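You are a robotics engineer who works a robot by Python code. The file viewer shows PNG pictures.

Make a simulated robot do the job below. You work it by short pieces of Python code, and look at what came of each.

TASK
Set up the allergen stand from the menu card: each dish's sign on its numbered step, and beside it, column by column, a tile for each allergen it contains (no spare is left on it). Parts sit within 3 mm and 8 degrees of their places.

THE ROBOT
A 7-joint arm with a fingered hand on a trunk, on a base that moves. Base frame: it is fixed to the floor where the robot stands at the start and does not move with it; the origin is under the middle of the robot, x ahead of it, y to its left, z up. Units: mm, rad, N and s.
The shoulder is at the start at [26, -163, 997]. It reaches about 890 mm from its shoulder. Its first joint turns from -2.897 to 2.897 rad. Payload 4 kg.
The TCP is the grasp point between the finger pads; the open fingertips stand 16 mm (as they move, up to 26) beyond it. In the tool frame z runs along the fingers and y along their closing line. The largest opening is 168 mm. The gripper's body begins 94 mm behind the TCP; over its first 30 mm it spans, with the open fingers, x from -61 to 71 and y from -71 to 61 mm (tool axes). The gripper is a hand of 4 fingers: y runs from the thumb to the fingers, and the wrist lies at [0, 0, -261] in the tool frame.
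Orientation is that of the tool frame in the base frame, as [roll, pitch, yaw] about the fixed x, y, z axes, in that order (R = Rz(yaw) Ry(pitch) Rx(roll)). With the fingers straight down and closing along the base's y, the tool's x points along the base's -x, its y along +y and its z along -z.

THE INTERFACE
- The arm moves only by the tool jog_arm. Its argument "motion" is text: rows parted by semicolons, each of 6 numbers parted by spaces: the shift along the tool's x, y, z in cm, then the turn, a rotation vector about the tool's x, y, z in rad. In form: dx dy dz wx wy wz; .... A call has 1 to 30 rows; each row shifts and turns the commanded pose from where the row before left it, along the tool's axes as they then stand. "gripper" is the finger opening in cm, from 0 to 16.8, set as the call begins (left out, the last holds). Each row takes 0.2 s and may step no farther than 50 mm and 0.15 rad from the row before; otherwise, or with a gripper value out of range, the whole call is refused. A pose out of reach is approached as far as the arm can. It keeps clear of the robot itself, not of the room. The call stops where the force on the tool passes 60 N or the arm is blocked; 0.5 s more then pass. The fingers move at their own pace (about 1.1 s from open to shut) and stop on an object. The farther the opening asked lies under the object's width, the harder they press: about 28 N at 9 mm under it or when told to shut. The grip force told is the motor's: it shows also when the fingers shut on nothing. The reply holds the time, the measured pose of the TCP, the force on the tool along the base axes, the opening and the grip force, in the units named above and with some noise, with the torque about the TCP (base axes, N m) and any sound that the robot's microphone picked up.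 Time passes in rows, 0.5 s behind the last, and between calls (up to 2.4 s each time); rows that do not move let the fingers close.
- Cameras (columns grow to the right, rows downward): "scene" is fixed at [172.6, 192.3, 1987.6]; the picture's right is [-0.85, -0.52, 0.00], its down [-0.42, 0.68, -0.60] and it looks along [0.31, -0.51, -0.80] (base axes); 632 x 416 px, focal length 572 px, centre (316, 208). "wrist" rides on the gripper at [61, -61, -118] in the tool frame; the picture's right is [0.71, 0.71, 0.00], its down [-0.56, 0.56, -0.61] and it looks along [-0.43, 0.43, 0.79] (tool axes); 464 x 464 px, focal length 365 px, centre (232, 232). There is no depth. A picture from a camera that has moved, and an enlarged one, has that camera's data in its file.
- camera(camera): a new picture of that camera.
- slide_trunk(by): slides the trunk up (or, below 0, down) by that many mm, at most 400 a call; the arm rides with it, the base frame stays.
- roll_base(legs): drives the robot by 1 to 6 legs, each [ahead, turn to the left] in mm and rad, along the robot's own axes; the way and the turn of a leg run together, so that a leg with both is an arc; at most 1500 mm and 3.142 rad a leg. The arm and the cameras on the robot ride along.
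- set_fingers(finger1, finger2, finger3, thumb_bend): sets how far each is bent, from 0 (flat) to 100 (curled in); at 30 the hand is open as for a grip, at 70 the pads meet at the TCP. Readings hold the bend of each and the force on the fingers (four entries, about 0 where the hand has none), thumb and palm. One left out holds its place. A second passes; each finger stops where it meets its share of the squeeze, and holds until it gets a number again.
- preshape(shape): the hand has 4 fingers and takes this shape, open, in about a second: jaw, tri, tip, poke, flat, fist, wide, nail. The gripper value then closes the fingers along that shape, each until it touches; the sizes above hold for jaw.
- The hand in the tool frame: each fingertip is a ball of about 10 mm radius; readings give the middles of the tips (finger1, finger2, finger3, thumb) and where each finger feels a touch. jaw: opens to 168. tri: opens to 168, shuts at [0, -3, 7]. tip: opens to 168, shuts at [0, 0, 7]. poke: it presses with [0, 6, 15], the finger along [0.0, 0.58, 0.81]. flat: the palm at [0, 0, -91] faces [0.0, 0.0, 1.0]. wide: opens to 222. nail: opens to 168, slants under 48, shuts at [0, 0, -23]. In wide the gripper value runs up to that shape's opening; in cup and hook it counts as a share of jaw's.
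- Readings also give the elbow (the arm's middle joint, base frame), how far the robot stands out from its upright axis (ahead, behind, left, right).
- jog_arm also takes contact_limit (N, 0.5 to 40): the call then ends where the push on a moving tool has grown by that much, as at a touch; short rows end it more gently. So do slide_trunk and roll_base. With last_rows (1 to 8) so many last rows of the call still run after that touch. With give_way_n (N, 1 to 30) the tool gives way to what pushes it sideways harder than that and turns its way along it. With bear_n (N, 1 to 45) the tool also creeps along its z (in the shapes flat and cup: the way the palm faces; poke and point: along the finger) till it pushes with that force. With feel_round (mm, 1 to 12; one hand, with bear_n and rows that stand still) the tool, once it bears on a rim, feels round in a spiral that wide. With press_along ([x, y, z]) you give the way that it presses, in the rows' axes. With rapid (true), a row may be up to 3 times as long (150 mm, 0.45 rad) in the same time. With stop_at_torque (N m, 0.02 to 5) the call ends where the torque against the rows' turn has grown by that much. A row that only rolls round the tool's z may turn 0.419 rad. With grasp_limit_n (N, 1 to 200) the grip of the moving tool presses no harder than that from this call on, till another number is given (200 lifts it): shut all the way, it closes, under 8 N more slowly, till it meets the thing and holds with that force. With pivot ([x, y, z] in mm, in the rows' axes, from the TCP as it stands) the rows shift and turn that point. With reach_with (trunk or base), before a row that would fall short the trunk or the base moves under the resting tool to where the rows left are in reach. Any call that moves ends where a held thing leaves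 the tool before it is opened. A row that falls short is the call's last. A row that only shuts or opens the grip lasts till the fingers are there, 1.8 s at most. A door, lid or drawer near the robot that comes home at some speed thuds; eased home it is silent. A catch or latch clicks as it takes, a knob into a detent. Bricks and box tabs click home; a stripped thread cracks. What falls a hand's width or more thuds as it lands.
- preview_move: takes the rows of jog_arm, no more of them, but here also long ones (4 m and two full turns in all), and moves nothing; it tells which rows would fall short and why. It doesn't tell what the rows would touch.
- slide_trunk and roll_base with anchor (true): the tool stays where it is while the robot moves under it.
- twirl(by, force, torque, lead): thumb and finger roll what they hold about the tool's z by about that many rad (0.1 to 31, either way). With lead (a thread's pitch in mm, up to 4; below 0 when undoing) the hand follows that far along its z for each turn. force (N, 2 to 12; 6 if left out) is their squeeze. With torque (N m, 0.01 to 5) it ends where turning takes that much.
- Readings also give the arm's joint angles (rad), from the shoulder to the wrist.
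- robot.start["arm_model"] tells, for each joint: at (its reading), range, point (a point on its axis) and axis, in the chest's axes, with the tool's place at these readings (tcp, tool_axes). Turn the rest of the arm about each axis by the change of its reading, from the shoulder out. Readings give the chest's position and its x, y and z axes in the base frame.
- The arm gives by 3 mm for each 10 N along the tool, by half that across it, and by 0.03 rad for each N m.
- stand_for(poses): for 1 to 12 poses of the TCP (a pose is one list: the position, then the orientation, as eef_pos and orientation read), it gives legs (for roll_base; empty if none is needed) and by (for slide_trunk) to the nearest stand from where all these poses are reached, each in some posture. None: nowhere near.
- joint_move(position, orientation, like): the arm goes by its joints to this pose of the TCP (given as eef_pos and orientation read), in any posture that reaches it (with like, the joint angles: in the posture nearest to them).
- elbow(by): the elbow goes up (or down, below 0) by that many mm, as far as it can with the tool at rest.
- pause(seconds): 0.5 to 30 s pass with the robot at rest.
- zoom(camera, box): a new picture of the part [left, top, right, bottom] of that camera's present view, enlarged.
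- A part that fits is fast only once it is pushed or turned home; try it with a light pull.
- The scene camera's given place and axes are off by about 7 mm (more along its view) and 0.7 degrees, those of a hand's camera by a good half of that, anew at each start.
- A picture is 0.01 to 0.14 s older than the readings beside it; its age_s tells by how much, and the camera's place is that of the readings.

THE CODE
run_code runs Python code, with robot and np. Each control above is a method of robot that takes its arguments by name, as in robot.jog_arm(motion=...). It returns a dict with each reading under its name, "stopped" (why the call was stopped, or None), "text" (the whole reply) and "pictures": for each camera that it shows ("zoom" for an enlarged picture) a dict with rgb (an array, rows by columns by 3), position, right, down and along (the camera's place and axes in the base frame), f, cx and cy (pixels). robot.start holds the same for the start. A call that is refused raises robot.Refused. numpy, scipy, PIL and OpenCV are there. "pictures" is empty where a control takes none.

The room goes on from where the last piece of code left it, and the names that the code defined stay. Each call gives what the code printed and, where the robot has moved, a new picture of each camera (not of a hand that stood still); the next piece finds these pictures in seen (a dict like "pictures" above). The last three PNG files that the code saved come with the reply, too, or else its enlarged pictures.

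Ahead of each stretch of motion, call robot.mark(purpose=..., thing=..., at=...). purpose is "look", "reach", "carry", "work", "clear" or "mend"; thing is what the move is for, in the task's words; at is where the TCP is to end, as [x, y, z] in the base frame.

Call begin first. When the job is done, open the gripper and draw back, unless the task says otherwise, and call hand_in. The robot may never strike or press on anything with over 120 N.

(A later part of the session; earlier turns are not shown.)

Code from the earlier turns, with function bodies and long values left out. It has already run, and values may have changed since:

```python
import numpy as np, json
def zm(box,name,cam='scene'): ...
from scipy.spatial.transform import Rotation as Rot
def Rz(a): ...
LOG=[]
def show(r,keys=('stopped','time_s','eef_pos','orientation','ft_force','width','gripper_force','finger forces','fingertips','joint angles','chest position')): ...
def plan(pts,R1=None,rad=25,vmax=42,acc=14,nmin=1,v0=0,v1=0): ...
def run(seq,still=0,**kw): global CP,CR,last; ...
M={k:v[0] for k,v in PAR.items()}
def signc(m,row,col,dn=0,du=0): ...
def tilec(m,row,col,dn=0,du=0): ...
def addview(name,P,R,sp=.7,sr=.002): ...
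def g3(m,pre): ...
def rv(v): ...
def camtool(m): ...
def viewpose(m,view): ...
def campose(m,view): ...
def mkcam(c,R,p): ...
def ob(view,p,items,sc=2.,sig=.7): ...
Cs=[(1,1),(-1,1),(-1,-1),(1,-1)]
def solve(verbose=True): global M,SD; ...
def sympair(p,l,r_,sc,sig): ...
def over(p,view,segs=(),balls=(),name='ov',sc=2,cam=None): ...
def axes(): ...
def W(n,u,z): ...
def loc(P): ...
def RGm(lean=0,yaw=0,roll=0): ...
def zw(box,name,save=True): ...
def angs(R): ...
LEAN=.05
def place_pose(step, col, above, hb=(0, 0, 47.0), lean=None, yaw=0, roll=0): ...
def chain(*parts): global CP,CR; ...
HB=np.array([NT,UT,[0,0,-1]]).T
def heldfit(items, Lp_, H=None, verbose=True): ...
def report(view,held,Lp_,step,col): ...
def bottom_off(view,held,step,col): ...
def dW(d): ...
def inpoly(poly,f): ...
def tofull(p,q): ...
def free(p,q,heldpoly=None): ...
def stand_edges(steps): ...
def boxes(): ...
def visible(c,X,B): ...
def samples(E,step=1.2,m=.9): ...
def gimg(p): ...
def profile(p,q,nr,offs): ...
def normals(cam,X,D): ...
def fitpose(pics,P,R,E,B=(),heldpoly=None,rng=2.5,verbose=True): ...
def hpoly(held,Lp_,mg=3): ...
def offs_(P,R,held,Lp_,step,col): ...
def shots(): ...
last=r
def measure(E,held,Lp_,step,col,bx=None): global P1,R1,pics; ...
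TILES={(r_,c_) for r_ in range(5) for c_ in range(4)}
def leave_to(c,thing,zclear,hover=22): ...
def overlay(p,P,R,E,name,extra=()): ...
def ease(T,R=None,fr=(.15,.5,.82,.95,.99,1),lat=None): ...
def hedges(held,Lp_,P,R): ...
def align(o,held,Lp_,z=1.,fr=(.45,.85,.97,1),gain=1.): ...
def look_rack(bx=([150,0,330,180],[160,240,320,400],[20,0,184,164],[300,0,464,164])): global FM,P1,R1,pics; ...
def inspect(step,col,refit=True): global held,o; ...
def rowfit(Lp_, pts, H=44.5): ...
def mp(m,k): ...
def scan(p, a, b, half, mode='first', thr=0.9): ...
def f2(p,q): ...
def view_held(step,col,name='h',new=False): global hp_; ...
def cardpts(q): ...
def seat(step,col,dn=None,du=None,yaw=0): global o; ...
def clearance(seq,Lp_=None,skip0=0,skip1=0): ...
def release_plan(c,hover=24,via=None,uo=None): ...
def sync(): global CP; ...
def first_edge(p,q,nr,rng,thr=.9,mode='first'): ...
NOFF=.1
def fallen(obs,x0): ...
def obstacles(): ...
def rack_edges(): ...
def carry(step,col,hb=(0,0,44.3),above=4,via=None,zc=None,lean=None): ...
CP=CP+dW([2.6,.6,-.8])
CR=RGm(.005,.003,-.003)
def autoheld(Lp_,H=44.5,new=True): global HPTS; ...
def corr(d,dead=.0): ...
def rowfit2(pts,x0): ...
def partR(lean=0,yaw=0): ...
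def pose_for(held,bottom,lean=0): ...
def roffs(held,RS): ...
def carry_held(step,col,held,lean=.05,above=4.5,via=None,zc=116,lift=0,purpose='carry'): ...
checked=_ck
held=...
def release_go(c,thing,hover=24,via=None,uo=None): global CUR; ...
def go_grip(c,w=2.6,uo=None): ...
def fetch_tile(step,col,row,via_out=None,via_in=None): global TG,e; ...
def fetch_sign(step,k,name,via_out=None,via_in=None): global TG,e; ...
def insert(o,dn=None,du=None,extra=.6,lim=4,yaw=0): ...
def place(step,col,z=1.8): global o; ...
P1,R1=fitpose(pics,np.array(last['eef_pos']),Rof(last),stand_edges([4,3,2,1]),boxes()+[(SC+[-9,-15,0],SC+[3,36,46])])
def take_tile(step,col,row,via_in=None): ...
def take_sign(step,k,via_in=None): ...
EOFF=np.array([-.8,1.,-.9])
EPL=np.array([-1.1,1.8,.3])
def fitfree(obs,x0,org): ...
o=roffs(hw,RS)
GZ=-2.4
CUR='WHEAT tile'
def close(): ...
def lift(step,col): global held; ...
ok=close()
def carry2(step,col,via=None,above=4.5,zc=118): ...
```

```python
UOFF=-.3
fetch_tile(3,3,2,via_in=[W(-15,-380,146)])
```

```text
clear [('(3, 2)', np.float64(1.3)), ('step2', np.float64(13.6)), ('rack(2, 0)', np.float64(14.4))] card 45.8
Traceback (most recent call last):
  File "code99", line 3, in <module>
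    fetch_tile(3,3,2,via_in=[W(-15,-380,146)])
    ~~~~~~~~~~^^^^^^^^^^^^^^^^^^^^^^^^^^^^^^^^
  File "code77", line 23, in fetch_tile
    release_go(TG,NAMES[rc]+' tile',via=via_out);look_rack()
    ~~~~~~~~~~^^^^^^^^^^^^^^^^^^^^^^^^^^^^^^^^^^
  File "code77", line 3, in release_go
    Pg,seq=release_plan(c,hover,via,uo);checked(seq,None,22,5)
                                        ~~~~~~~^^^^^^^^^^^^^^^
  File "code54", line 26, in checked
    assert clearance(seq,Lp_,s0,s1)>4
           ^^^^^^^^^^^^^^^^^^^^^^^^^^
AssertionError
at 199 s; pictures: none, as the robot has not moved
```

```python
def release_plan(c,hover=24,via=None,uo=None):
    Pg=W(c[0]-NOFF,c[1]+(UOFF if uo is None else uo),c[2]+GZ)-dW(EOFF);Ph=Pg+[0,0,hover]
    l=loc(CP);top=W(l[0]-3,l[1],l[2]+42)
    pts=[top]+(via or [])+[np.r_[Ph[:2],Ph[2]+24],Ph]
    return Pg,[(CP,CR)]+chain(([CP-CR[:,2]*16],None,dict(acc=7,v1=10)),(pts,RGm(),dict(v0=12,rad=[20]+[60]*len(via or [])+[35])))
def release_go(c,thing,hover=26,via=None,uo=None):
    global CUR
    Pg,seq=release_plan(c,hover,via,uo);checked(seq,None,26,5)
    robot.mark(purpose='reach',thing=thing,at=[float(v) for v in Pg]);CUR=thing
    r=run(seq,gripper=2.2);show(r,('time_s','ft_force','width','finger forces','chest position'))
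    assert max(r['finger forces'])<.35 and not r['stopped'];return r
fetch_tile(3,3,2,via_in=[W(-15,-380,146)])
```

```text
clear [('(3, 2)', np.float64(9.1)), ('rack(2, 0)', np.float64(16.5)), ('step2', np.float64(19.1))] card 47.0
{'time_s': 202.8, 'ft_force': [0.3, -0.2, -0.4], 'width': 22.1, 'finger forces': [0.1, 0.0, 0.1, 0.0, 0.0, 0.1], 'chest position': [219.7, -289.5, 1074.0]}
fit n=170 med=0.25px est [-140.2  -461.83   78.1 ] [-0.006   0.0007  0.0017] read [-140.08 -461.44   77.26] [-0.0075  0.0032  0.0011] cmd [-139.81 -462.43   77.18] [-0. -0.  0.]
fit n=85 med=0.21px est [-140.93 -461.3    49.25] [-0.006   0.0008  0.0013] read [-142.05 -459.68   50.06] [-0.0075  0.0032  0.0011] cmd [-139.82 -462.43   49.06] [-0. -0.  0.]
err [-0.32  0.13 -1.03] est-cmd before [-0.39  0.6   0.92] after [-1.11  1.13  0.19] F [-0.2, -0.4, -0.2] [0.0, 0.0, 0.0, 0.1, 0.0, 0.0]
grip 205.0 15.2 7.0 [4.2, 5.2, 5.6, 3.9] [[9.0, -4.8, 6.3], [-5.2, 9.9, 5.6], [-8.6, 4.9, 6.6], [4.8, -8.4, 5.2]] [[14.2, 0.3, 4.5], [-0.1, 14.9, 5.6], [-14.3, 0.7, 5.5], [-0.8, -15.1, 5.4]] [1.2, 1.1, -0.1]
lifted {'time_s': 206.6, 'width': 15.5, 'finger forces': [4.1, 5.1, 5.5, 0.0, 3.7, 0.1], 'ft_force': [-0.9, -0.4, -0.5], 'touch': [[9.4, -5.1, 5.0], [-5.0, 9.3, 4.8], [-9.1, 5.0, 5.7], [5.1, -9.4, 4.8]]}
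bottom x [432.0, 432.0, 432.0, 433.0, 433.0, 432.0] rows [np.float64(133.6), np.float64(265.4), np.float64(183.5)] sides 3
held [0.031, -0.012, 3.428, -0.004, -0.014, 0.023] res [-0.0, 0.0, -0.1, 0.0, -0.5, 0.2, 0.4]
clear [('card', np.float64(5.3)), ('step3', np.float64(8.9)), ('step2', np.float64(12.5))] card 5.3
13 {'time_s': 209.6, 'width': 15.6, 'finger forces': [4.2, 5.6, 5.8, 0.0, 3.9, 0.0], 'ft_force': [-1.3, -0.1, -1.1], 'chest position': [219.6, -289.9, 1071.9]}
bottom x [437.0, 437.0, 436.0, 441.0, 436.0, 441.0, 435.0] rows [np.float64(133.8), np.float64(265.3), np.float64(182.6)] sides 3
held [0.024, 0.26, 3.448, -0.014, -0.018, 0.021] res [-0.0, 0.0, -0.1, 0.0, -0.7, 0.2, 0.5]
fit n=144 med=0.49px est [ 104.96 -370.8   139.49] [ 0.0506  0.0023 -0.02  ] read [ 104.96 -371.01  140.06] [ 0.0486  0.0061 -0.0215] cmd [ 105.88 -370.02  140.24] [ 0.055   0.0004 -0.0152]
t 209.6 F [-1.3, -0.1, -1.1] offs [[0.17, -2.7, 3.23], [0.17, -2.7, 3.48], [0.17, -2.69, 3.72]]
at 210 s; pictures: scene, wrist, h.png
```

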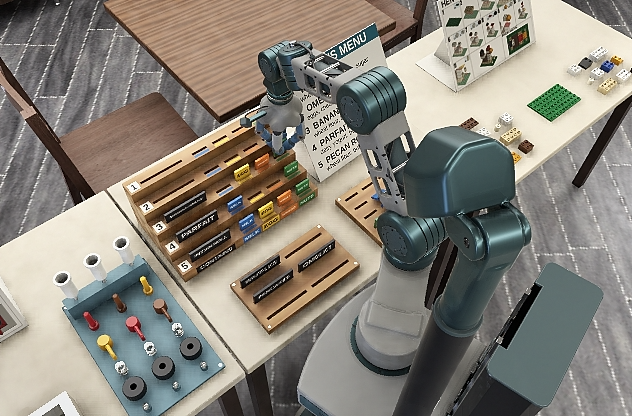

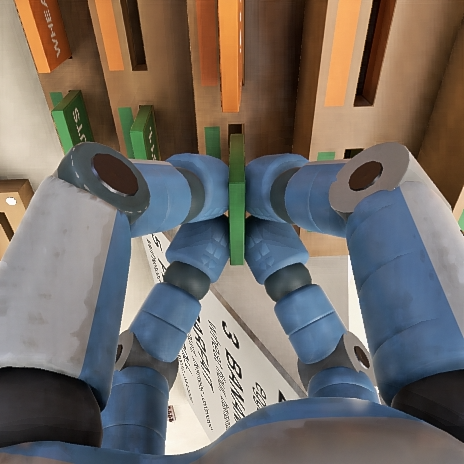

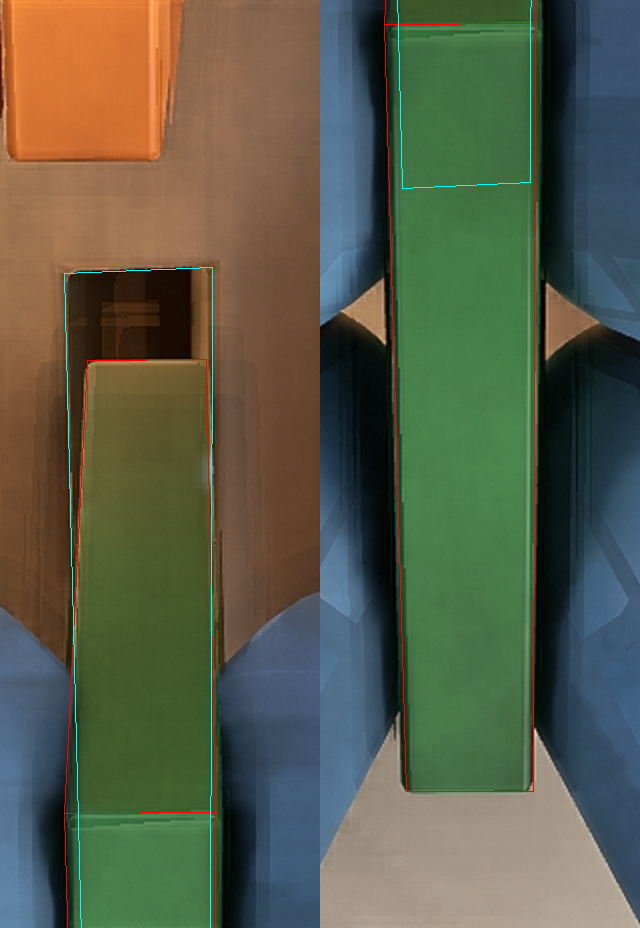

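```python
print(place(3,3)); print(last['finger forces'],last['touch'])
```

```text
bottom x [437.0, 437.0, 435.0, 435.0] rows [np.float64(133.9), np.float64(265.3), np.float64(182.6)] sides 3
held [0.103, 0.273, 3.464, -0.015, -0.015, 0.019] res [-0.0, 0.0, -0.1, 0.0, -0.8, 0.3, 0.5]
fit n=151 med=0.49px est [ 104.54 -366.16  137.95] [ 0.051   0.0025 -0.0196] read [ 104.87 -366.71  138.56] [ 0.0486  0.0061 -0.0215] cmd [ 105.75 -367.99  138.8 ] [ 0.055   0.0004 -0.0152]
t 210.8 F [-0.3, 0.4, 0.2] offs [[-0.28, 1.89, 1.68], [-0.3, 1.89, 1.94], [-0.33, 1.89, 2.21]]
est-cmd [-0.92 -0.78 -0.75] [-1.21  1.83 -0.85]
False
[3.8, 5.5, 5.6, 0.0, 3.8, 0.0] [[9.5, -4.9, 6.6], [-5.0, 10.6, 4.9], [-8.5, 4.3, 5.8], [5.6, -8.9, 5.1]]
at 211 s; pictures: scene, wrist, h2.png
```

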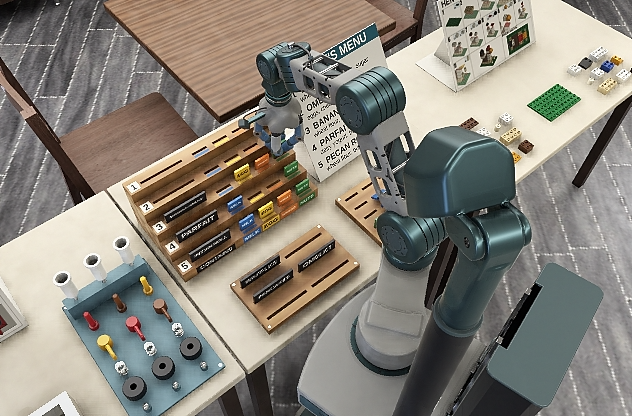

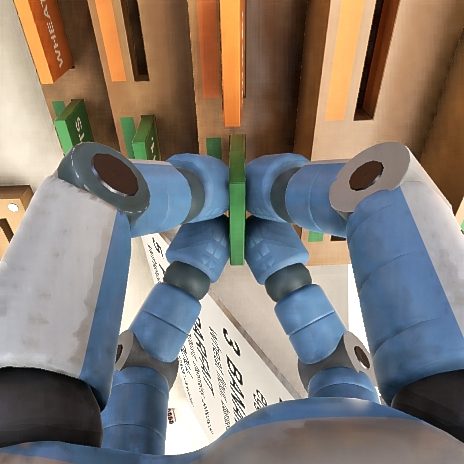

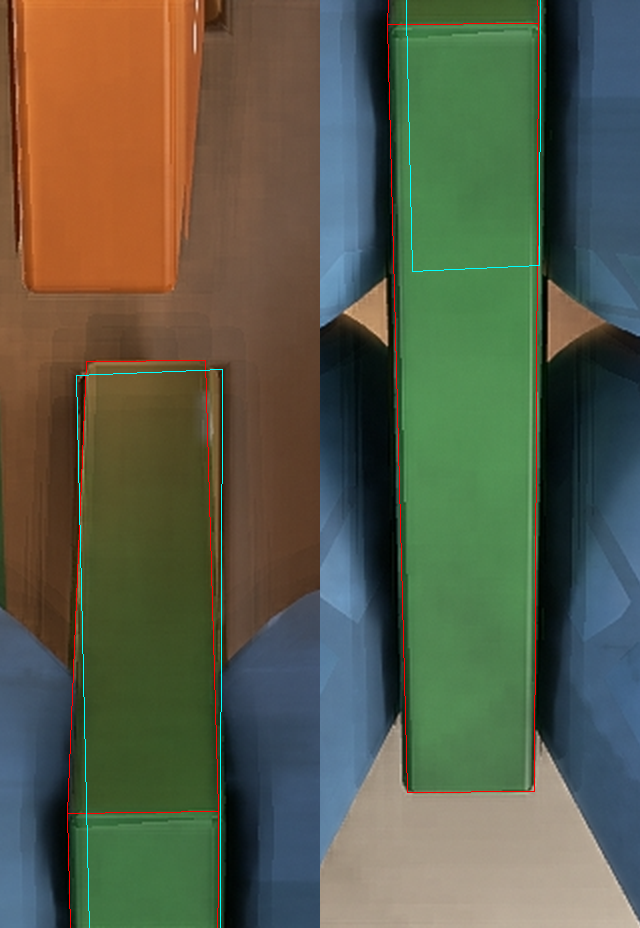

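```python
print(Cs)
def gcorr(err):
    # commanded shift that removes err: small moves overshoot by up to ~1.3-2.6 mm
    a=abs(err);return -np.sign(err)*max(a*.48,a-2.2)
def align(o,held,Lp_,z=1.,fr=(.45,.85,.97,1),gain=1.):
    yaw=(o[0,0]-o[2,0])/Lp_
    T=CP+dW([-o[1,0]*.7,gcorr(o[1,1]),z-o[1,2]])
    return ease(T,Rz(yaw)@CR,fr=fr)
def place(step,col,z=1.8):
    global o
    Lp_=110 if col<0 else 40
    if max(abs(o[1,0]),abs(o[1,1]))>.8 or abs(o[0,0]-o[2,0])>.8:
        e0=loc(P1)-loc(CP)
        run(align(o,held,Lp_,z=min(z+abs(o[0,2]-o[2,2])/2,o[1,2]),fr=(.6,.95,1),gain=.75));o=inspect(step,col);print('est-cmd',np.round(e0,2),np.round(loc(P1)-loc(CP),2));view_held(step,col,'h2')
        if max(abs(o[1,0]),abs(o[1,1]))>1.1: return False
    return seat(step,col,dn=-o[1,0]*.65,du=-o[1,1]*.4,yaw=(o[0,0]-o[2,0])/Lp_)
print(place(3,3)); print(last['finger forces'],last['touch'])
```

```text
[(1, 1), (-1, 1), (-1, -1), (1, -1)]
bottom x [440.0, 439.0, 439.0, 438.0, 437.0, 437.0] rows [np.float64(133.6), np.float64(265.3), np.float64(183.9)] sides 3
held [0.027, -0.273, 3.166, 0.0, -0.019, 0.018] res [-0.0, 0.0, -0.1, 0.0, -0.4, 0.1, 0.3]
fit n=149 med=0.49px est [ 105.37 -367.09  138.8 ] [ 0.0509  0.0025 -0.0201] read [ 105.22 -367.43  139.36] [ 0.0486  0.0061 -0.0215] cmd [ 105.96 -368.9   138.8 ] [ 0.055   0.0005 -0.014 ]
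t 211.9 F [0.5, 0.1, -0.9] offs [[0.67, 1.12, 2.55], [0.64, 1.12, 2.5], [0.61, 1.12, 2.45]]
est-cmd [-1.21  1.83 -0.85] [-0.59  1.81  0.  ]
False
[3.9, 5.8, 6.0, 0.1, 3.9, 0.0] [[9.2, -5.9, 5.6], [-5.2, 9.8, 5.1], [-9.0, 5.1, 6.7], [5.0, -8.9, 4.6]]
at 212 s; pictures: scene, wrist, h2.png
```

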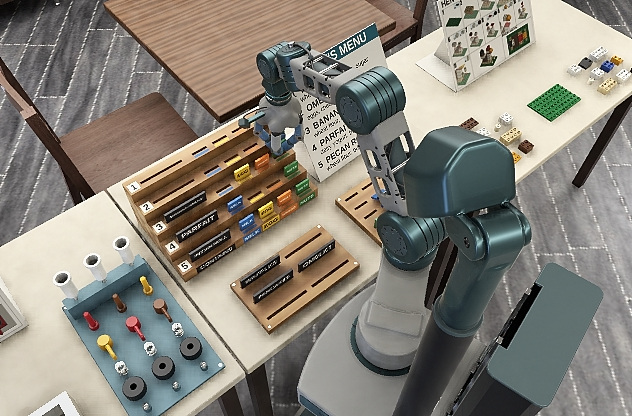

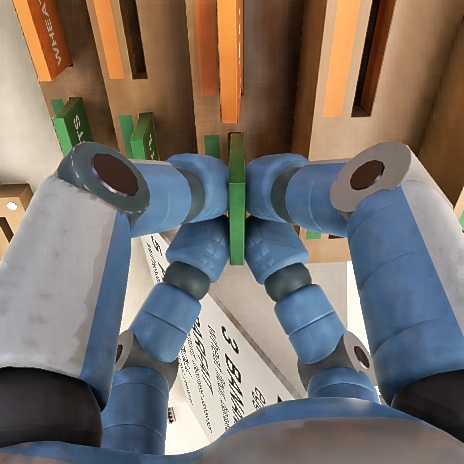

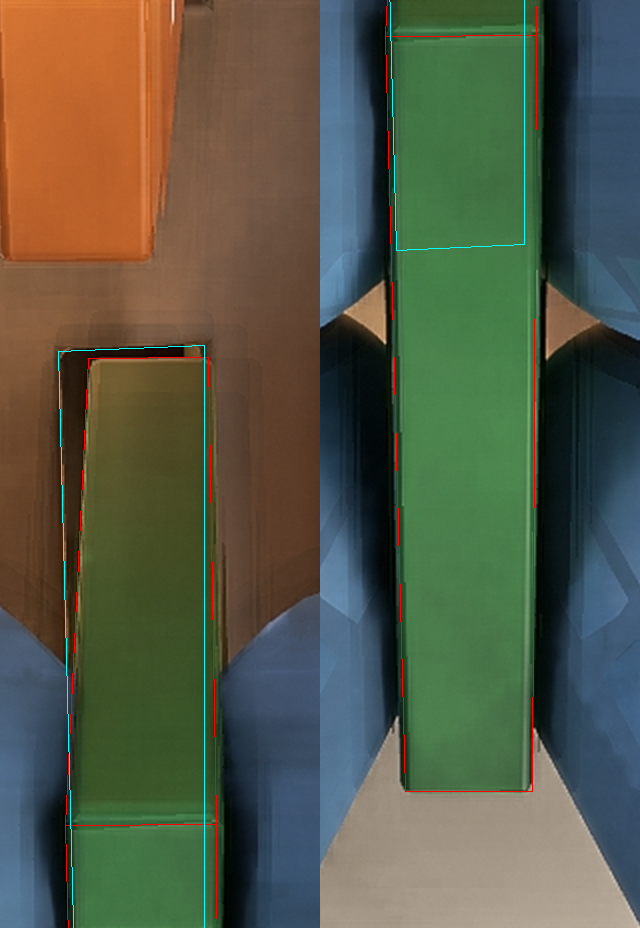

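```python
print({k:round(float(v),2) for k,v in M.items() if np.ndim(v)==0})
prev=None
for i,(P,R,r) in enumerate(LOG):
    d=loc(r['eef_pos'])-loc(P)
    mv=np.zeros(3) if prev is None else loc(P)-loc(prev)
    prev=P
    if loc(P)[0]>0: print(i,r['time_s'],np.round(loc(P),1),'mv',np.round(mv,1),'read-cmd',np.round(d,1),'F',r['ft_force'],'chest',r['chest position'],r['joint angles'])
```

```text
17.  -92.7  83.3] mv [ 1.3 -3.4 -6.8] read-cmd [-1.8  1.3 -1.4] F [-0.5, 0.7, 0.0] chest [220.4, -289.6, 1078.8] [1.103, -1.557, 0.555, 1.644, 0.051, 0.906, 1.435]
6 23.6 [ 16.4 -92.   83.3] mv [-0.7  0.7  0. ] read-cmd [-1.   2.1 -1.2] F [0.1, 0.0, -0.6] chest [220.4, -289.7, 1078.8] [1.103, -1.56, 0.553, 1.648, 0.051, 0.904, 1.44]
7 24.9 [ 16.7 -92.2  83.3] mv [ 0.4 -0.2  0. ] read-cmd [-1.   1.6 -2.2] F [-0.7, 0.6, -0.7] chest [220.4, -289.6, 1078.8] [1.103, -1.559, 0.555, 1.646, 0.051, 0.904, 1.436]
8 26.4 [ 16.8 -92.2  68.8] mv [  0.1   0.  -14.5] read-cmd [-2.5  0.6 -0.7] F [0.1, 0.6, 1.4] chest [220.3, -289.6, 1078.8] [1.103, -1.557, 0.578, 1.658, 0.049, 0.867, 1.438]
12 37.3 [  17.  -197.3   87.1] mv [ 86.4 323.1  31.8] read-cmd [-1.9 -1.  -3.3] F [0.5, -0.1, -0.8] chest [219.0, -290.2, 1078.0] [1.297, -1.534, 0.464, 1.784, 0.035, 0.85, 1.237]
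13 38.3 [  17.2 -194.8   83.8] mv [ 0.2  2.5 -3.2] read-cmd [-0.6  1.  -1.7] F [-0.2, 0.0, -0.1] chest [219.1, -290.2, 1078.0] [1.29, -1.534, 0.473, 1.78, 0.037, 0.845, 1.255]
14 39.8 [  17.2 -194.8   68.7] mv [ -0.    0.  -15.1] read-cmd [-2.4 -0.8 -0.4] F [-0.2, -0.1, 0.8] chest [218.0, -289.2, 1068.8] [1.243, -1.484, 0.456, 1.827, 0.035, 0.815, 1.264]
17 50.4 [  16.8 -253.1   87.2] mv [ 83.6 381.7  30.3] read-cmd [-2.2  2.1 -1. ] F [0.4, -0.6, -0.2] chest [218.1, -290.0, 1064.7] [1.26, -1.36, 0.351, 1.899, 0.021, 0.848, 1.105]
18 51.7 [  16.3 -248.5   84.6] mv [-0.5  4.5 -2.6] read-cmd [-2.2  1.2 -1.2] F [0.1, 0.3, -0.8] chest [218.2, -289.9, 1064.7] [1.255, -1.365, 0.354, 1.906, 0.023, 0.84, 1.115]
19 53.5 [  17.2 -248.5   69.6] mv [  0.9   0.  -15.1] read-cmd [ 0.   0.4 -0.7] F [-0.2, -0.5, 0.3] chest [218.1, -290.0, 1064.7] [1.251, -1.358, 0.387, 1.915, 0.021, 0.798, 1.114]
24 63.9 [  17.2 -309.5   86.4] mv [ 84.8 267.5  33. ] read-cmd [-2.3  1.1 -0.4] F [0.1, 0.0, 0.0] chest [218.9, -289.9, 1066.2] [1.332, -1.29, 0.337, 1.918, 0.012, 0.838, 0.974]
25 65.5 [  17.5 -308.9   66.8] mv [  0.3   0.6 -19.6] read-cmd [-1.1  0.2  1.1] F [-0.6, -1.4, 3.0] chest [218.8, -290.0, 1066.3] [1.33, -1.286, 0.377, 1.939, 0.012, 0.777, 0.974]
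28 73.2 [  17.  -368.2   85.4] mv [84.3 94.2 31.2] read-cmd [-1.8 -1.4  0.2] F [0.0, 0.3, -1.1] chest [219.4, -289.9, 1067.0] [1.384, -1.185, 0.344, 1.916, 0.003, 0.834, 0.82]
29 75.1 [  17.2 -367.6   66.8] mv [  0.3   0.6 -18.6] read-cmd [-0.8 -0.9  0.1] F [-1.3, -3.1, 1.9] chest [219.3, -290.1, 1067.0] [1.379, -1.183, 0.382, 1.934, 0.007, 0.777, 0.822]
32 84.5 [ 61.9 -88.5 111.4] mv [265.7  55.3  62. ] read-cmd [-2.1  0.7 -0.7] F [0.5, -0.1, 0.2] chest [219.4, -289.9, 1067.7] [0.911, -1.299, 0.513, 1.56, 0.047, 1.03, 1.368]
33 85.6 [ 63.9 -87.  110.4] mv [ 2.   1.5 -1.1] read-cmd [-3.4  1.1 -1. ] F [0.7, 0.2, -0.2] chest [219.3, -289.9, 1067.7] [0.906, -1.293, 0.52, 1.555, 0.047, 1.031, 1.368]
34 87.2 [ 64.3 -87.   96. ] mv [  0.4  -0.1 -14.4] read-cmd [-1.7 -0.4 -1.3] F [0.3, 0.3, 0.9] chest [219.3, -289.9, 1067.7] [0.909, -1.293, 0.543, 1.571, 0.045, 0.991, 1.37]
37 95.0 [  62.6 -196.   112.8] mv [165.8 324.8  62.3] read-cmd [-151.4 -300.     7.2] F [1.3, 0.5, 0.0] chest [219.5, -289.8, 1064.9] [1.669, -1.126, 0.164, 2.028, -0.002, 0.944, 0.476]
42 102.2 [  60.9 -368.8  112.2] mv [165.6  93.4  59.4] read-cmd [-0.5  1.3 -0.1] F [-0.5, 0.4, -0.1] chest [219.5, -289.0, 1073.4] [1.288, -1.066, 0.414, 1.728, -0.005, 0.956, 0.803]
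43 102.8 [  61.3 -369.9  110. ] mv [ 0.4 -1.1 -2.2] read-cmd [-2.1  0.7  0.4] F [0.1, 0.5, -0.2] chest [219.4, -288.9, 1073.4] [1.29, -1.07, 0.415, 1.737, 0.002, 0.942, 0.813]
44 104.1 [  60.8 -370.2   96.9] mv [ -0.5  -0.3 -13.1] read-cmd [-0.3  0.5  0.5] F [0.8, -1.3, 0.9] chest [219.4, -289.0, 1073.4] [1.293, -1.072, 0.436, 1.754, 0.002, 0.904, 0.805]
48 115.0 [  60.9 -194.4  113.1] mv [272.9 324.7  60.9] read-cmd [ 0.5  0.5 -0.3] F [0.3, -0.1, -0.1] chest [219.5, -288.9, 1073.1] [1.023, -1.192, 0.401, 1.747, 0.026, 0.953, 1.171]
56 130.7 [  60.8 -366.   116.5] mv [120.9 135.1  40.2] read-cmd [ 0.   1.6 -1. ] F [-0.2, -0.2, -0.5] chest [219.2, -289.6, 1074.4] [1.244, -1.1, 0.436, 1.689, 0.14, 1.026, 0.775]
57 131.4 [  61.3 -367.6  114.5] mv [ 0.5 -1.6 -2. ] read-cmd [-1.2  1.6 -0.1] F [0.5, 0.4, -0.3] chest [219.1, -289.6, 1074.4] [1.248, -1.096, 0.442, 1.691, 0.136, 1.018, 0.771]
58 132.8 [  61.2 -367.3  100.8] mv [ -0.1   0.4 -13.7] read-cmd [-0.2  0.  -1.8] F [0.1, -0.3, 0.2] chest [219.2, -289.7, 1074.4] [1.246, -1.094, 0.466, 1.705, 0.131, 0.979, 0.778]
62 142.5 [  60.9 -195.6  113.4] mv [127.6 325.7  60.1] read-cmd [-0.9  1.9  0.3] F [-0.4, 0.0, 0.8] chest [219.0, -289.4, 1072.3] [1.051, -1.223, 0.41, 1.726, 0.024, 0.967, 1.18]
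63 143.7 [  61.8 -197.7  110.8] mv [ 1.  -2.2 -2.5] read-cmd [ 0.2  0.8 -0.5] F [0.0, -0.1, 0.5] chest [219.1, -289.4, 1072.3] [1.054, -1.218, 0.419, 1.726, 0.023, 0.958, 1.173]
64 145.2 [  60.8 -197.6   97.1] mv [ -1.    0.1 -13.7] read-cmd [-2.4  1.8  2.2] F [0.9, -1.1, 0.1] chest [219.2, -289.4, 1072.3] [1.059, -1.225, 0.435, 1.751, 0.023, 0.916, 1.175]
68 154.1 [106.6 -90.6 144.2] mv [210.5 183.5  91.4] read-cmd [-1.4 -1.4 -0.7] F [0.4, -0.6, 0.2] chest [218.9, -289.4, 1073.4] [0.782, -1.086, 0.546, 1.41, 0.051, 1.145, 1.283]
69 154.7 [106.2 -89.6 141.3] mv [-0.5  1.  -2.9] read-cmd [-0.1  1.6 -1.5] F [0.2, 0.2, -0.6] chest [219.2, -289.3, 1073.4] [0.78, -1.086, 0.55, 1.414, 0.051, 1.14, 1.295]
70 156.3 [106.  -90.1 126.7] mv [ -0.2  -0.6 -14.5] read-cmd [-1.9  0.2 -0.4] F [1.8, 0.3, 0.1] chest [219.3, -289.2, 1073.4] [0.789, -1.098, 0.564, 1.442, 0.047, 1.096, 1.3]
74 168.0 [ 106.5 -253.7  142.5] mv [210.8 383.5  89.8] read-cmd [0.6 1.7 6.8] F [0.7, 1.2, 16.8] chest [218.2, -289.4, 1074.2] [1.063, -1.068, 0.461, 1.522, 0.021, 1.11, 1.012]
75 169.0 [ 106.5 -253.7  148. ] mv [0.  0.  5.5] read-cmd [1.9 1.4 3.7] F [-0.3, 0.3, 6.5] chest [219.4, -289.2, 1073.3] [1.058, -1.061, 0.463, 1.515, 0.019, 1.119, 1.012]
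76 170.1 [ 105.3 -243.7  138.4] mv [-1.2 10.1 -9.6] read-cmd [-0.7  0.8  0.6] F [0.8, -0.2, 0.7] chest [219.5, -289.4, 1073.2] [1.028, -1.04, 0.501, 1.499, 0.002, 1.14, 1.037]
77 171.1 [ 103.3 -243.5  138.4] mv [-2.   0.1  0. ] read-cmd [-0.7  2.1 -0.7] F [-0.4, 0.1, -0.8] chest [219.7, -289.3, 1073.3] [1.035, -1.049, 0.494, 1.51, 0.0, 1.134, 0.993]
78 172.2 [ 103.3 -243.5  138.4] mv [0. 0. 0.] read-cmd [-0.6  2.  -1. ] F [-0.1, -1.0, -0.1] chest [219.8, -289.4, 1073.3] [1.033, -1.049, 0.494, 1.51, 0.0, 1.134, 0.995]
79 173.8 [ 106.  -254.5  140.9] mv [  2.7 -11.    2.5] read-cmd [-1.7  0.2 -0.9] F [0.9, 1.4, -0.2] chest [219.7, -289.3, 1073.3] [1.065, -1.077, 0.461, 1.553, 0.042, 1.08, 0.976]
80 174.9 [ 106.6 -255.5  139.5] mv [ 0.6 -1.  -1.4] read-cmd [-1.7 -0.2 -0. ] F [0.0, 0.7, -0.3] chest [219.7, -289.4, 1073.3] [1.065, -1.073, 0.464, 1.555, 0.044, 1.075, 0.99]
81 176.5 [ 106.9 -255.1  124.7] mv [  0.3   0.5 -14.8] read-cmd [-1.4  0.3 -0.3] F [-0.4, -0.2, 1.8] chest [219.6, -289.4, 1073.4] [1.065, -1.075, 0.487, 1.573, 0.042, 1.035, 0.991]
93 197.1 [ 105.8 -312.2  139.9] mv [210.  265.9  69.8] read-cmd [-1.  -0.1 -0.4] F [-0.5, -0.2, -0.5] chest [219.6, -289.5, 1074.2] [1.129, -1.005, 0.459, 1.56, 0.005, 1.072, 0.902]
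94 197.9 [ 105.4 -311.4  137.3] mv [-0.4  0.8 -2.6] read-cmd [-0.5  1.9  0. ] F [-0.7, 0.6, 0.0] chest [219.6, -289.5, 1074.2] [1.127, -1.007, 0.461, 1.566, 0.007, 1.065, 0.915]
95 199.2 [ 105.1 -311.7  122.6] mv [ -0.3  -0.3 -14.8] read-cmd [-0.3  0.6  0.3] F [0.2, -1.1, 1.1] chest [219.8, -289.6, 1074.2] [1.131, -1.011, 0.482, 1.587, 0.007, 1.023, 0.913]
100 209.6 [ 105.9 -370.   140.2] mv [245.7  92.4  70.2] read-cmd [-0.9 -1.  -0.2] F [-1.3, -0.1, -1.1] chest [219.6, -289.9, 1071.9] [1.199, -0.948, 0.482, 1.524, -0.009, 1.086, 0.799]
101 210.8 [ 105.8 -368.   138.8] mv [-0.1  2.  -1.4] read-cmd [-0.9  1.3 -0.2] F [-0.3, 0.4, 0.2] chest [219.5, -290.0, 1071.9] [1.194, -0.953, 0.48, 1.532, -0.007, 1.079, 0.808]
102 211.9 [ 106.  -368.9  138.8] mv [ 0.2 -0.9  0. ] read-cmd [-0.7  1.5  0.6] F [0.5, 0.1, -0.9] chest [219.6, -289.9, 1071.9] [1.194, -0.949, 0.482, 1.527, -0.009, 1.082, 0.806]
at 212 s; pictures: none, as the robot has not moved
```

```python
print({k:round(float(v),2) for k,v in M.items() if np.ndim(v)==0})
print(seat(3,3,dn=-.5,du=-.6)); print(last['finger forces'],last['touch'])
```

```text
{'Ox': 761.47, 'Oy': -215.45, 'ZT': 800.44, 'a': -0.33, 'L': 403.7, 'D': 45.01, 'H': 30.02, 'H0': 35.02, 'sn': 17.67, 'sw': 7.29, 'ssu': -89.28, 'ssl': 111.16, 'tu': -194.36, 'tp': 58.01, 'tl': 41.13, 'rz': 19.97, 'hs': 32.56, 'ht': 32.71, 'Sn': -205.63, 'Sp': 50.02, 'Su': -143.65, 'Sq': 128.0, 'Sa': 0.0, 'Tn': -212.57, 'Tp': 36.03, 'Tu': -461.12, 'Tq': 58.02, 'Ta': -0.0, 'SL': 109.96, 'TL': 39.96, 'th': 5.85, 'rsw': 7.29, 'rsl': 112.52, 'd0n': -223.33, 'd0u': -79.15, 'd0N': 135.82, 'd0U': 256.77, 'd1n': -225.74, 'd1u': -429.96, 'd1N': 170.21, 'd1U': 236.84, 'scx': -7.5, 'srx': -0.0, 'wcx': -0.97, 'wrx': -0.01, 'scy': -0.15, 'sry': 0.01, 'wcy': -2.12, 'wry': -0.0, 'scz':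 1.26, 'srz': 0.0, 'wcz': 1.02, 'wrz': -0.0, 'w0_px': -0.26, 'w0_rx': 0.0, 'w0_py': 0.16, 'w0_ry': 0.0, 'w0_pz': -0.09, 'w0_rz': -0.0, 'v1_px': 0.01, 'v1_rx': -0.0, 'v1_py': -0.39, 'v1_ry': -0.0, 'v1_pz': -0.15, 'v1_rz': 0.0, 'v2_px': -0.04, 'v2_rx': 0.0, 'v2_py': -0.0, 'v2_ry': -0.0, 'v2_pz': 0.27, 'v2_rz': -0.0, 'v3_px': 0.0, 'v3_rx': 0.0, 'v3_py': -0.0, 'v3_ry': 0.0, 'v3_pz': 0.0, 'v3_rz': -0.0, 'v4_px': -0.03, 'v4_rx': 0.0, 'v4_py': 0.5, 'v4_ry': 0.0, 'v4_pz': 0.2, 'v4_rz': 0.0, 'ln0': 5.61, 'ln1': 29.69, 'lu': -28.31, 'cn0': 3.11, 'cn1': 10.09, 'cl': 40.15, 'lz': 0.48, 'sd': 11.54, 'v5_px': 0.41, 'v5_rx': -0.0, 'v5_py': -0.26, 'v5_ry': 0.0, 'v5_pz': -0.24, 'v5_rz': 0.0, 'v6_px': 0.0, 'v6_rx': 0.0, 'v6_py': 0.0, 'v6_ry': 0.0, 'v6_pz': 0.0, 'v6_rz': 0.0}
{'time_s': 213.5, 'ft_force': [1.3, 0.0, 1.0], 'width': 15.6, 'finger forces': [4.3, 6.5, 5.1, 0.1, 4.4, 0.1]}
fit n=145 med=0.49px est [ 104.05 -369.09  123.81] [ 0.0518  0.0033 -0.0183] read [ 103.02 -369.66  124.06] [ 0.05    0.0047 -0.0215] cmd [ 105.46 -369.5   123.7 ] [ 0.055   0.0005 -0.014 ]
t 213.5 F [1.3, 0.0, 1.0] offs [[-0.64, -0.84, -12.43], [-0.64, -0.84, -12.49], [-0.63, -0.84, -12.55]]
est-cmd [-0.59  1.81  0.  ] [-1.41  0.41  0.11]
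True
[4.3, 6.5, 5.1, 0.1, 4.4, 0.1] [[8.8, -5.4, 6.1], [-4.2, 9.9, 5.8], [-9.3, 5.4, 4.9], [5.2, -8.5, 4.7]]
at 213 s; pictures: scene, wrist, seat.png
```

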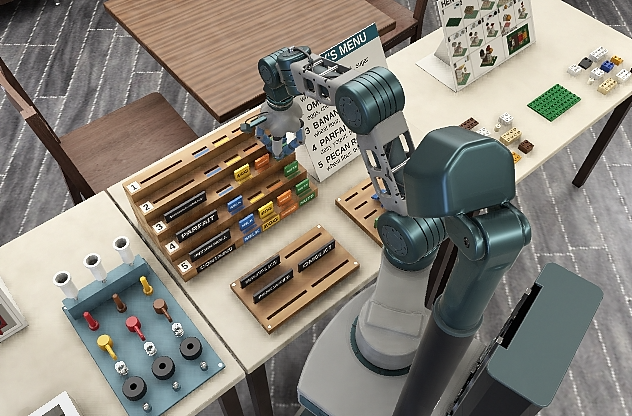

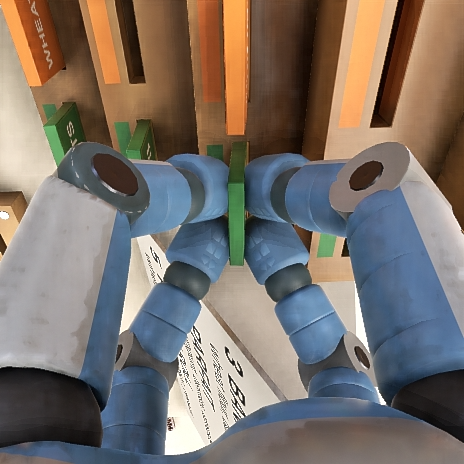

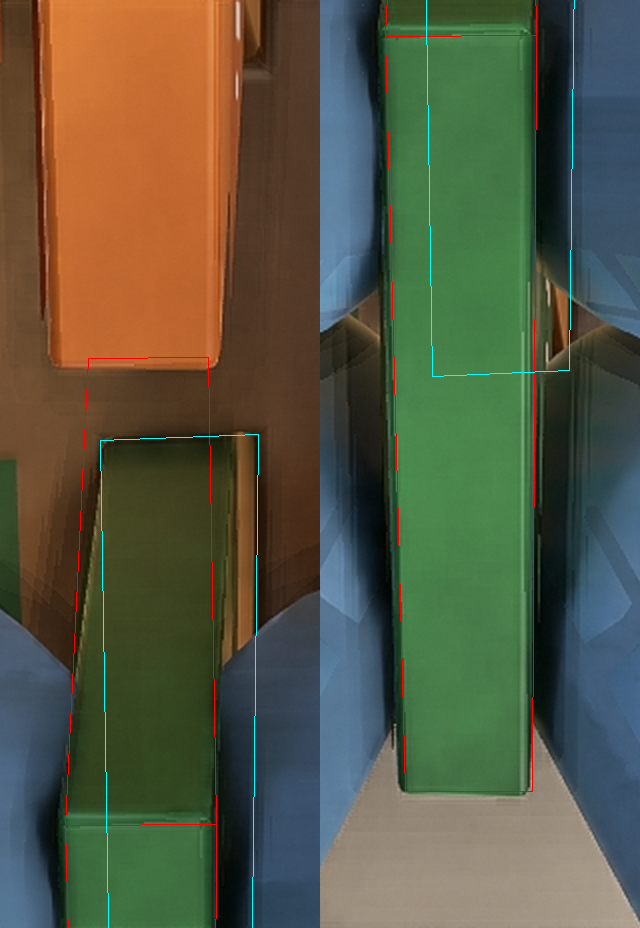

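```python
fetch_sign(2,(1,1),'OMELET')
```

```text
clear [('card', np.float64(6.4)), ('(3, 3)', np.float64(10.0)), ('rack(1, 1)', np.float64(16.3))] card 6.4
{'time_s': 217.0, 'ft_force': [-0.3, -0.6, -0.3], 'width': 21.4, 'finger forces': [0.0, 0.1, 0.1, 0.0, 0.0, 0.0], 'chest position': [219.4, -289.9, 1072.4]}
fit n=135 med=0.26px est [-155.75 -271.51   77.09] [-0.001  -0.0027 -0.0064] read [-156.83 -271.32   78.86] [-0.0018  0.0004 -0.0079] cmd [-154.89 -273.15   77.02] [-0. -0.  0.]
fit n=100 med=0.49px est [-156.31 -271.81   49.94] [-0.0021 -0.0019  0.0016] read [-156.95 -271.57   49.16] [-0.004  -0.0003  0.0011] cmd [-154.89 -273.39   49.75] [-0. -0.  0.]
err [-0.62  0.34 -0.18] est-cmd before [-0.86  1.64  0.07] after [-1.42  1.58  0.19] F [-0.9, 0.6, -0.9] [0.0, 0.1, 0.0, 0.0, 0.1, 0.0]
grip 219.6 15.8 6.8 [3.9, 4.9, 4.1, 4.5] [[10.1, -4.7, 4.7], [-5.3, 9.4, 5.6], [-8.9, 4.6, 4.8], [5.2, -8.2, 4.7]] [[15.3, -0.1, 4.6], [0.1, 15.3, 6.1], [-15.2, -0.2, 5.7], [0.3, -13.8, 4.8]] [-0.3, -0.3, 0.0]
lifted {'time_s': 221.1, 'width': 15.7, 'finger forces': [4.1, 4.9, 4.3, 0.0, 4.5, 0.0], 'ft_force': [-0.4, -0.5, -0.9], 'touch': [[9.8, -6.2, 5.5], [-4.6, 10.3, 6.0], [-8.7, 5.2, 5.4], [4.8, -8.7, 5.3]]}
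bottom x [466.0, 466.0] rows [np.float64(48.1), np.float64(319.0), np.float64(82.2)] sides 2
held [0.086, 0.275, 4.481, 0.004, -0.017, -0.007] res [-0.0, 0.1, -0.1, -0.0, 0.0, 0.0]
clear [('step2', np.float64(8.7)), ('(3, -1)', np.float64(9.8)), ('step1', np.float64(12.4))] card 199.4
15 {'time_s': 224.3, 'width': 15.2, 'finger forces': [3.9, 5.1, 5.1, 0.1, 3.9, 0.0], 'ft_force': [-0.2, 0.0, -0.7], 'chest position': [218.1, -289.7, 1076.0]}
bottom x [462.0, 462.0, 457.0, 457.0, 462.0, 462.0, 462.0, 458.0, 457.0] rows [np.float64(46.2), np.float64(312.2), np.float64(76.3)] sides 2
held [0.211, 0.481, -0.184, -0.008, -0.015, -0.005] res [-0.0, 0.0, -0.0, 0.0, 0.0, 0.0]
fit n=286 med=0.19px est [150.73 -90.16 169.45] [ 0.0507 -0.0041  0.0065] read [149.83 -90.88 169.76] [ 0.0513 -0.0045  0.0045] cmd [150.76 -91.56 169.7 ] [ 0.055  -0.0002  0.0088]
t 224.3 F [-0.2, 0.0, -0.7] offs [[1.15, -0.94, -0.89], [1.18, -0.94, -0.22], [1.22, -0.93, 0.45]]
at 224 s; pictures: scene, wrist, h.png
```

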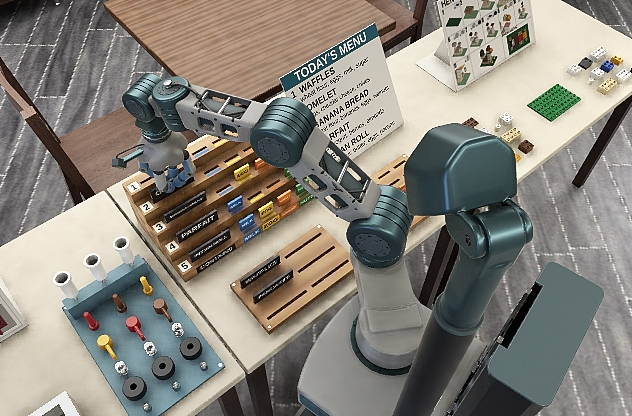

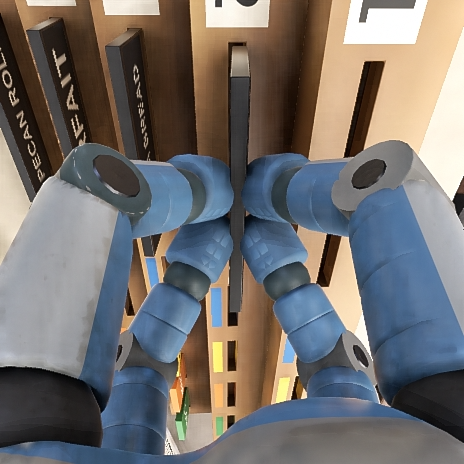

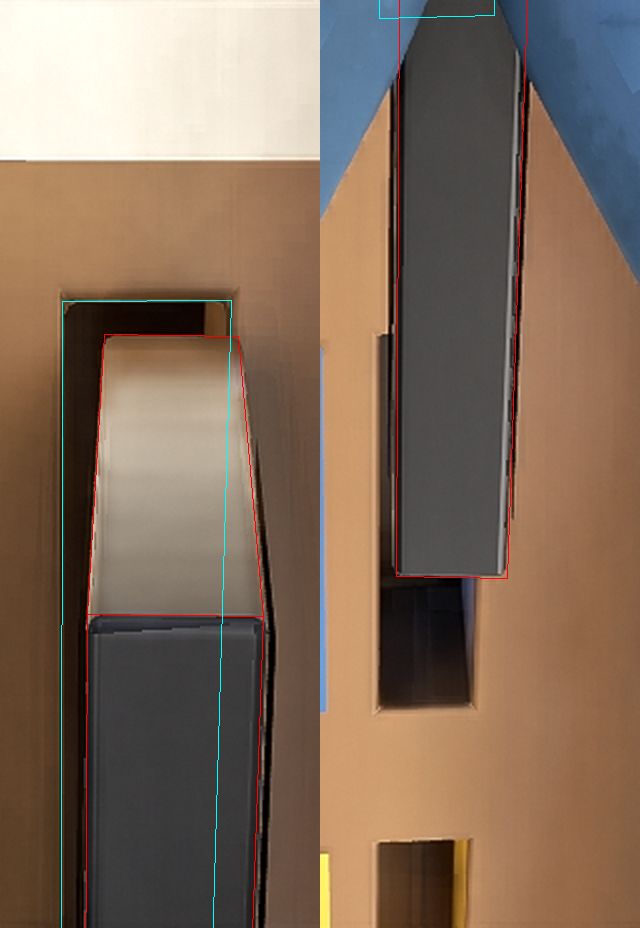

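```python
o=inspect(2,-1);view_held(2,-1)
zw([190,130,290,330],'w1')
zm([120,140,220,210],'s1')
```

```text
bottom x [462.0, 462.0, 458.0, 458.0, 462.0, 462.0, 462.0, 458.0, 457.0] rows [np.float64(46.2), np.float64(312.2), np.float64(76.3)] sides 2
held [0.211, 0.481, -0.184, -0.008, -0.015, -0.005] res [-0.0, 0.0, -0.0, 0.0, 0.0, 0.0]
fit n=286 med=0.19px est [150.74 -90.16 169.45] [ 0.0506 -0.004   0.0065] read [149.83 -90.88 169.76] [ 0.0513 -0.0045  0.0045] cmd [150.76 -91.56 169.7 ] [ 0.055  -0.0002  0.0088]
t 224.3 F [-0.2, 0.0, -0.7] offs [[1.14, -0.94, -0.88], [1.18, -0.93, -0.22], [1.22, -0.93, 0.45]]
s1 (416, 632, 3) {'position': array([ 172.6,  192.3, 1987.6]), 'right': array([-0.8541, -0.5202,  0.    ]), 'down': array([-0.4167,  0.6842, -0.5985]), 'along': array([ 0.3113, -0.5112, -0.8011]), 'f': 3396.2, 'cx': 1183.7, 'cy': 404.1, 'age_s': 0.066}
at 224 s; pictures: h.png, w1.png, s1.png
```

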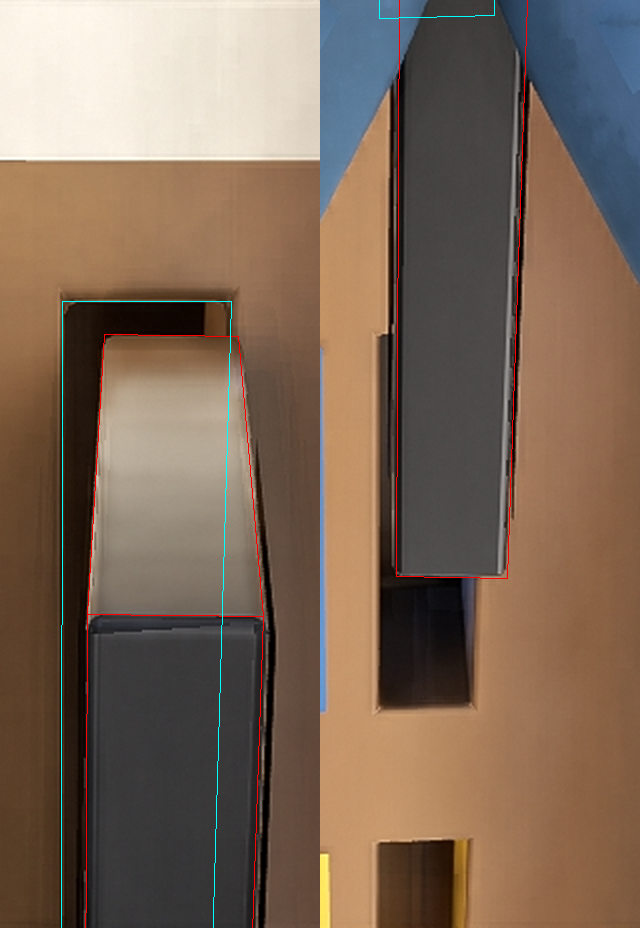

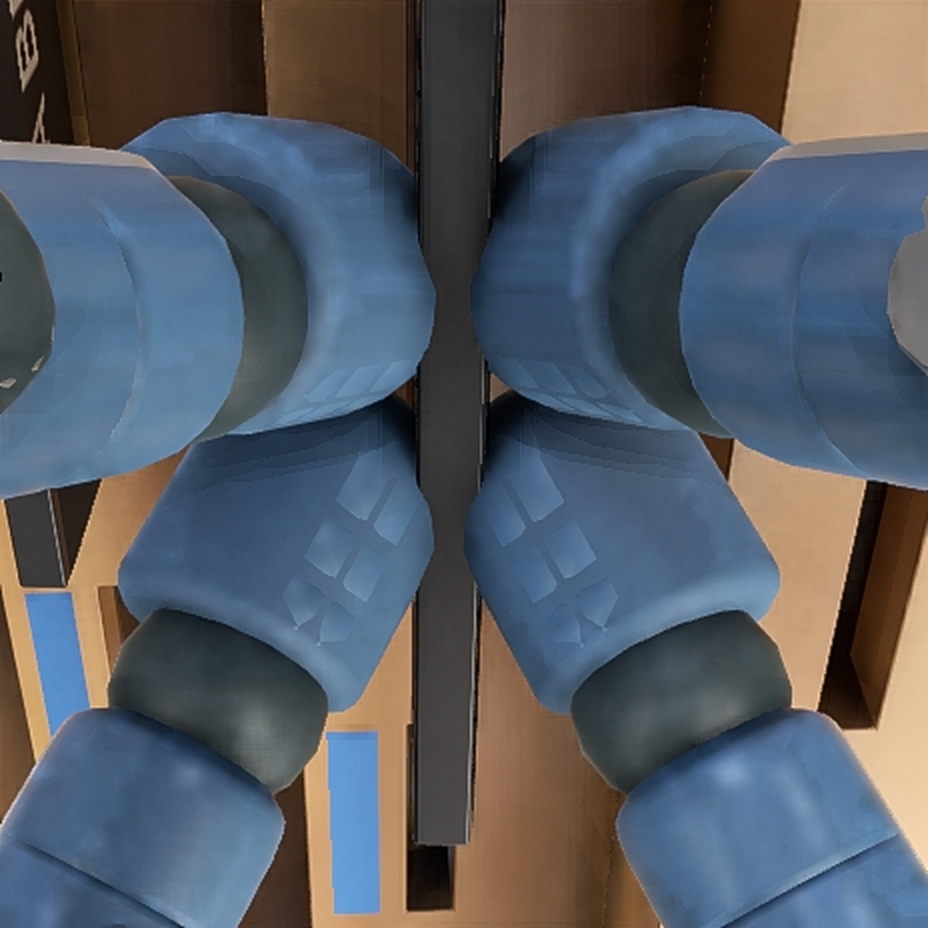

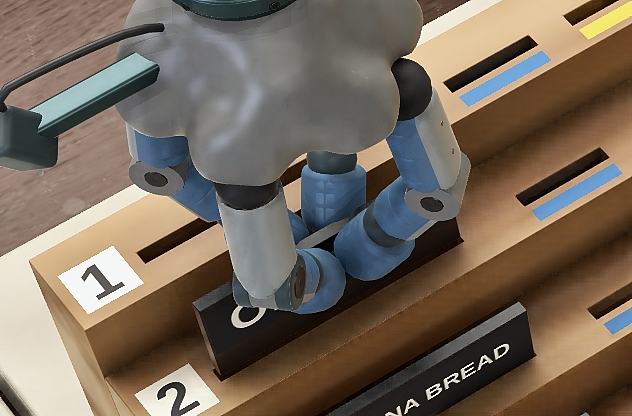

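```python
seq=[(CP+dW([-.3,.15,1.8]),CR),(CP+dW([-.8,.5,2.8]),CR)]
r=run(seq);o=inspect(2,-1);view_held(2,-1);print(r['finger forces'],r['touch'])
```

```text
bottom x [465.0, 465.0, 461.0, 466.0, 461.0, 461.0] rows [np.float64(48.1), np.float64(313.9), np.float64(76.3)] sides 2
held [0.169, 0.303, -0.087, -0.023, -0.014, -0.008] res [-0.0, -0.0, -0.0, 0.0, 0.0, 0.0]
fit n=305 med=0.17px est [150.12 -89.25 173.36] [ 0.0527 -0.0029  0.0068] read [150.68 -90.91 173.56] [ 0.052  -0.0023  0.0074] cmd [149.96 -91.06 172.5 ] [ 0.055  -0.0002  0.0088]
t 225.2 F [-0.3, 0.2, 0.0] offs [[0.75, -0.85, 2.38], [0.57, -0.83, 3.8], [0.4, -0.81, 5.23]]
[4.7, 5.2, 4.9, 0.0, 4.8, 0.0] [[9.3, -5.0, 5.7], [-5.2, 8.5, 5.0], [-8.8, 5.5, 5.0], [5.4, -9.1, 5.9]]
at 225 s; pictures: scene, wrist, h.png
```

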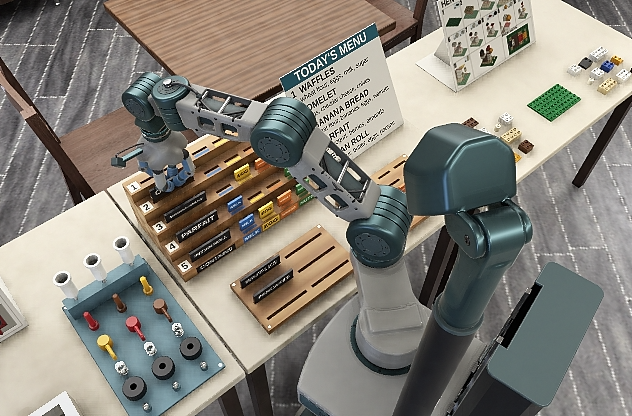

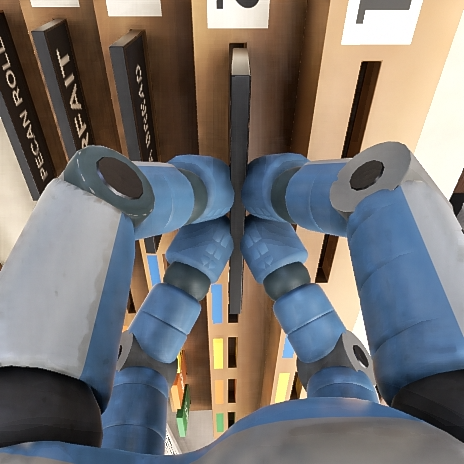

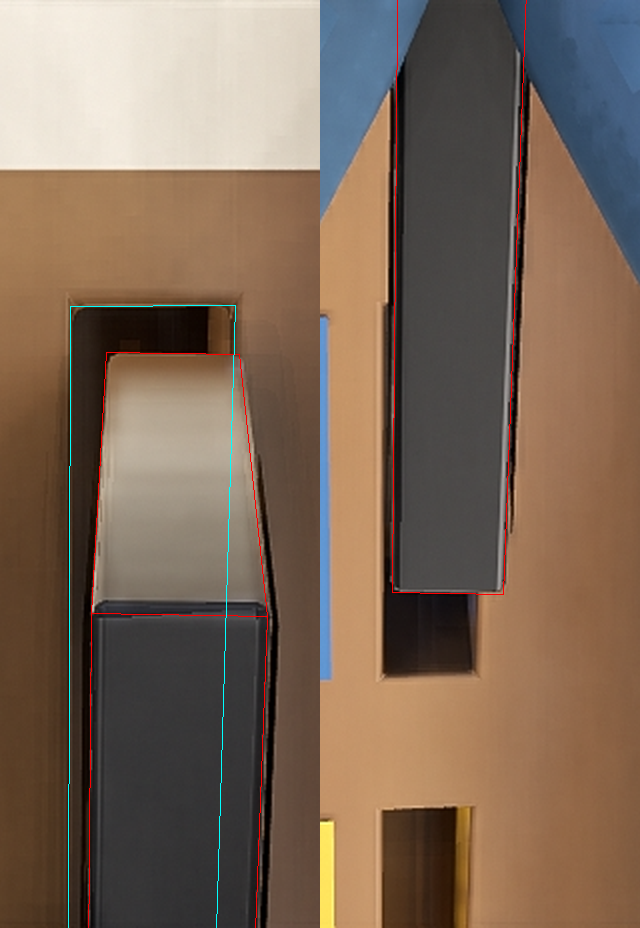

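```python
R=Rz(.003)@CR;e0=loc(P1)-loc(CP)
seq=[(CP+dW([-.35,du,-z]),R) for du,z in ((.6,1.2),(.9,3.2),(1.3,5.2),(1.3,8.5),(1.3,12.5),(1.3,16.2))]
r=run(seq,contact_limit=4);show(r,('time_s','ft_force','width','finger forces','touch'))
o=inspect(2,-1,refit=False);print('est-cmd',np.round(e0,2),np.round(loc(P1)-loc(CP),2));view_held(2,-1,'seat',new=True)
```

```text
STOPPED stopped in row 5: the force on the tool changed by as much as was asked; the commanded pose now lies on the row's line, as far along as the tool got
{'time_s': 226.7, 'ft_force': [0.4, -2.2, 1.4], 'width': 14.9, 'finger forces': [5.6, 5.6, 5.3, 0.0, 5.3, 0.1], 'touch': [[10.1, -5.1, 4.7], [-5.1, 9.0, 5.5], [-9.2, 4.4, 5.1], [4.8, -8.8, 4.7]]}
fit n=274 med=0.21px est [148.54 -89.1  167.68] [ 0.0532 -0.0026  0.0058] read [148.84 -90.16 167.36] [ 0.052  -0.0023  0.0074] cmd [149.61 -89.76 156.3 ] [ 0.055  -0.0002  0.0118]
t 226.7 F [0.4, -2.2, 1.4] offs [[-0.76, -0.68, -3.28], [-0.99, -0.66, -1.88], [-1.22, -0.64, -0.47]]
est-cmd [0.16 1.81 0.86] [-1.07  0.66 11.38]
at 227 s; pictures: scene, wrist, seat.png
```

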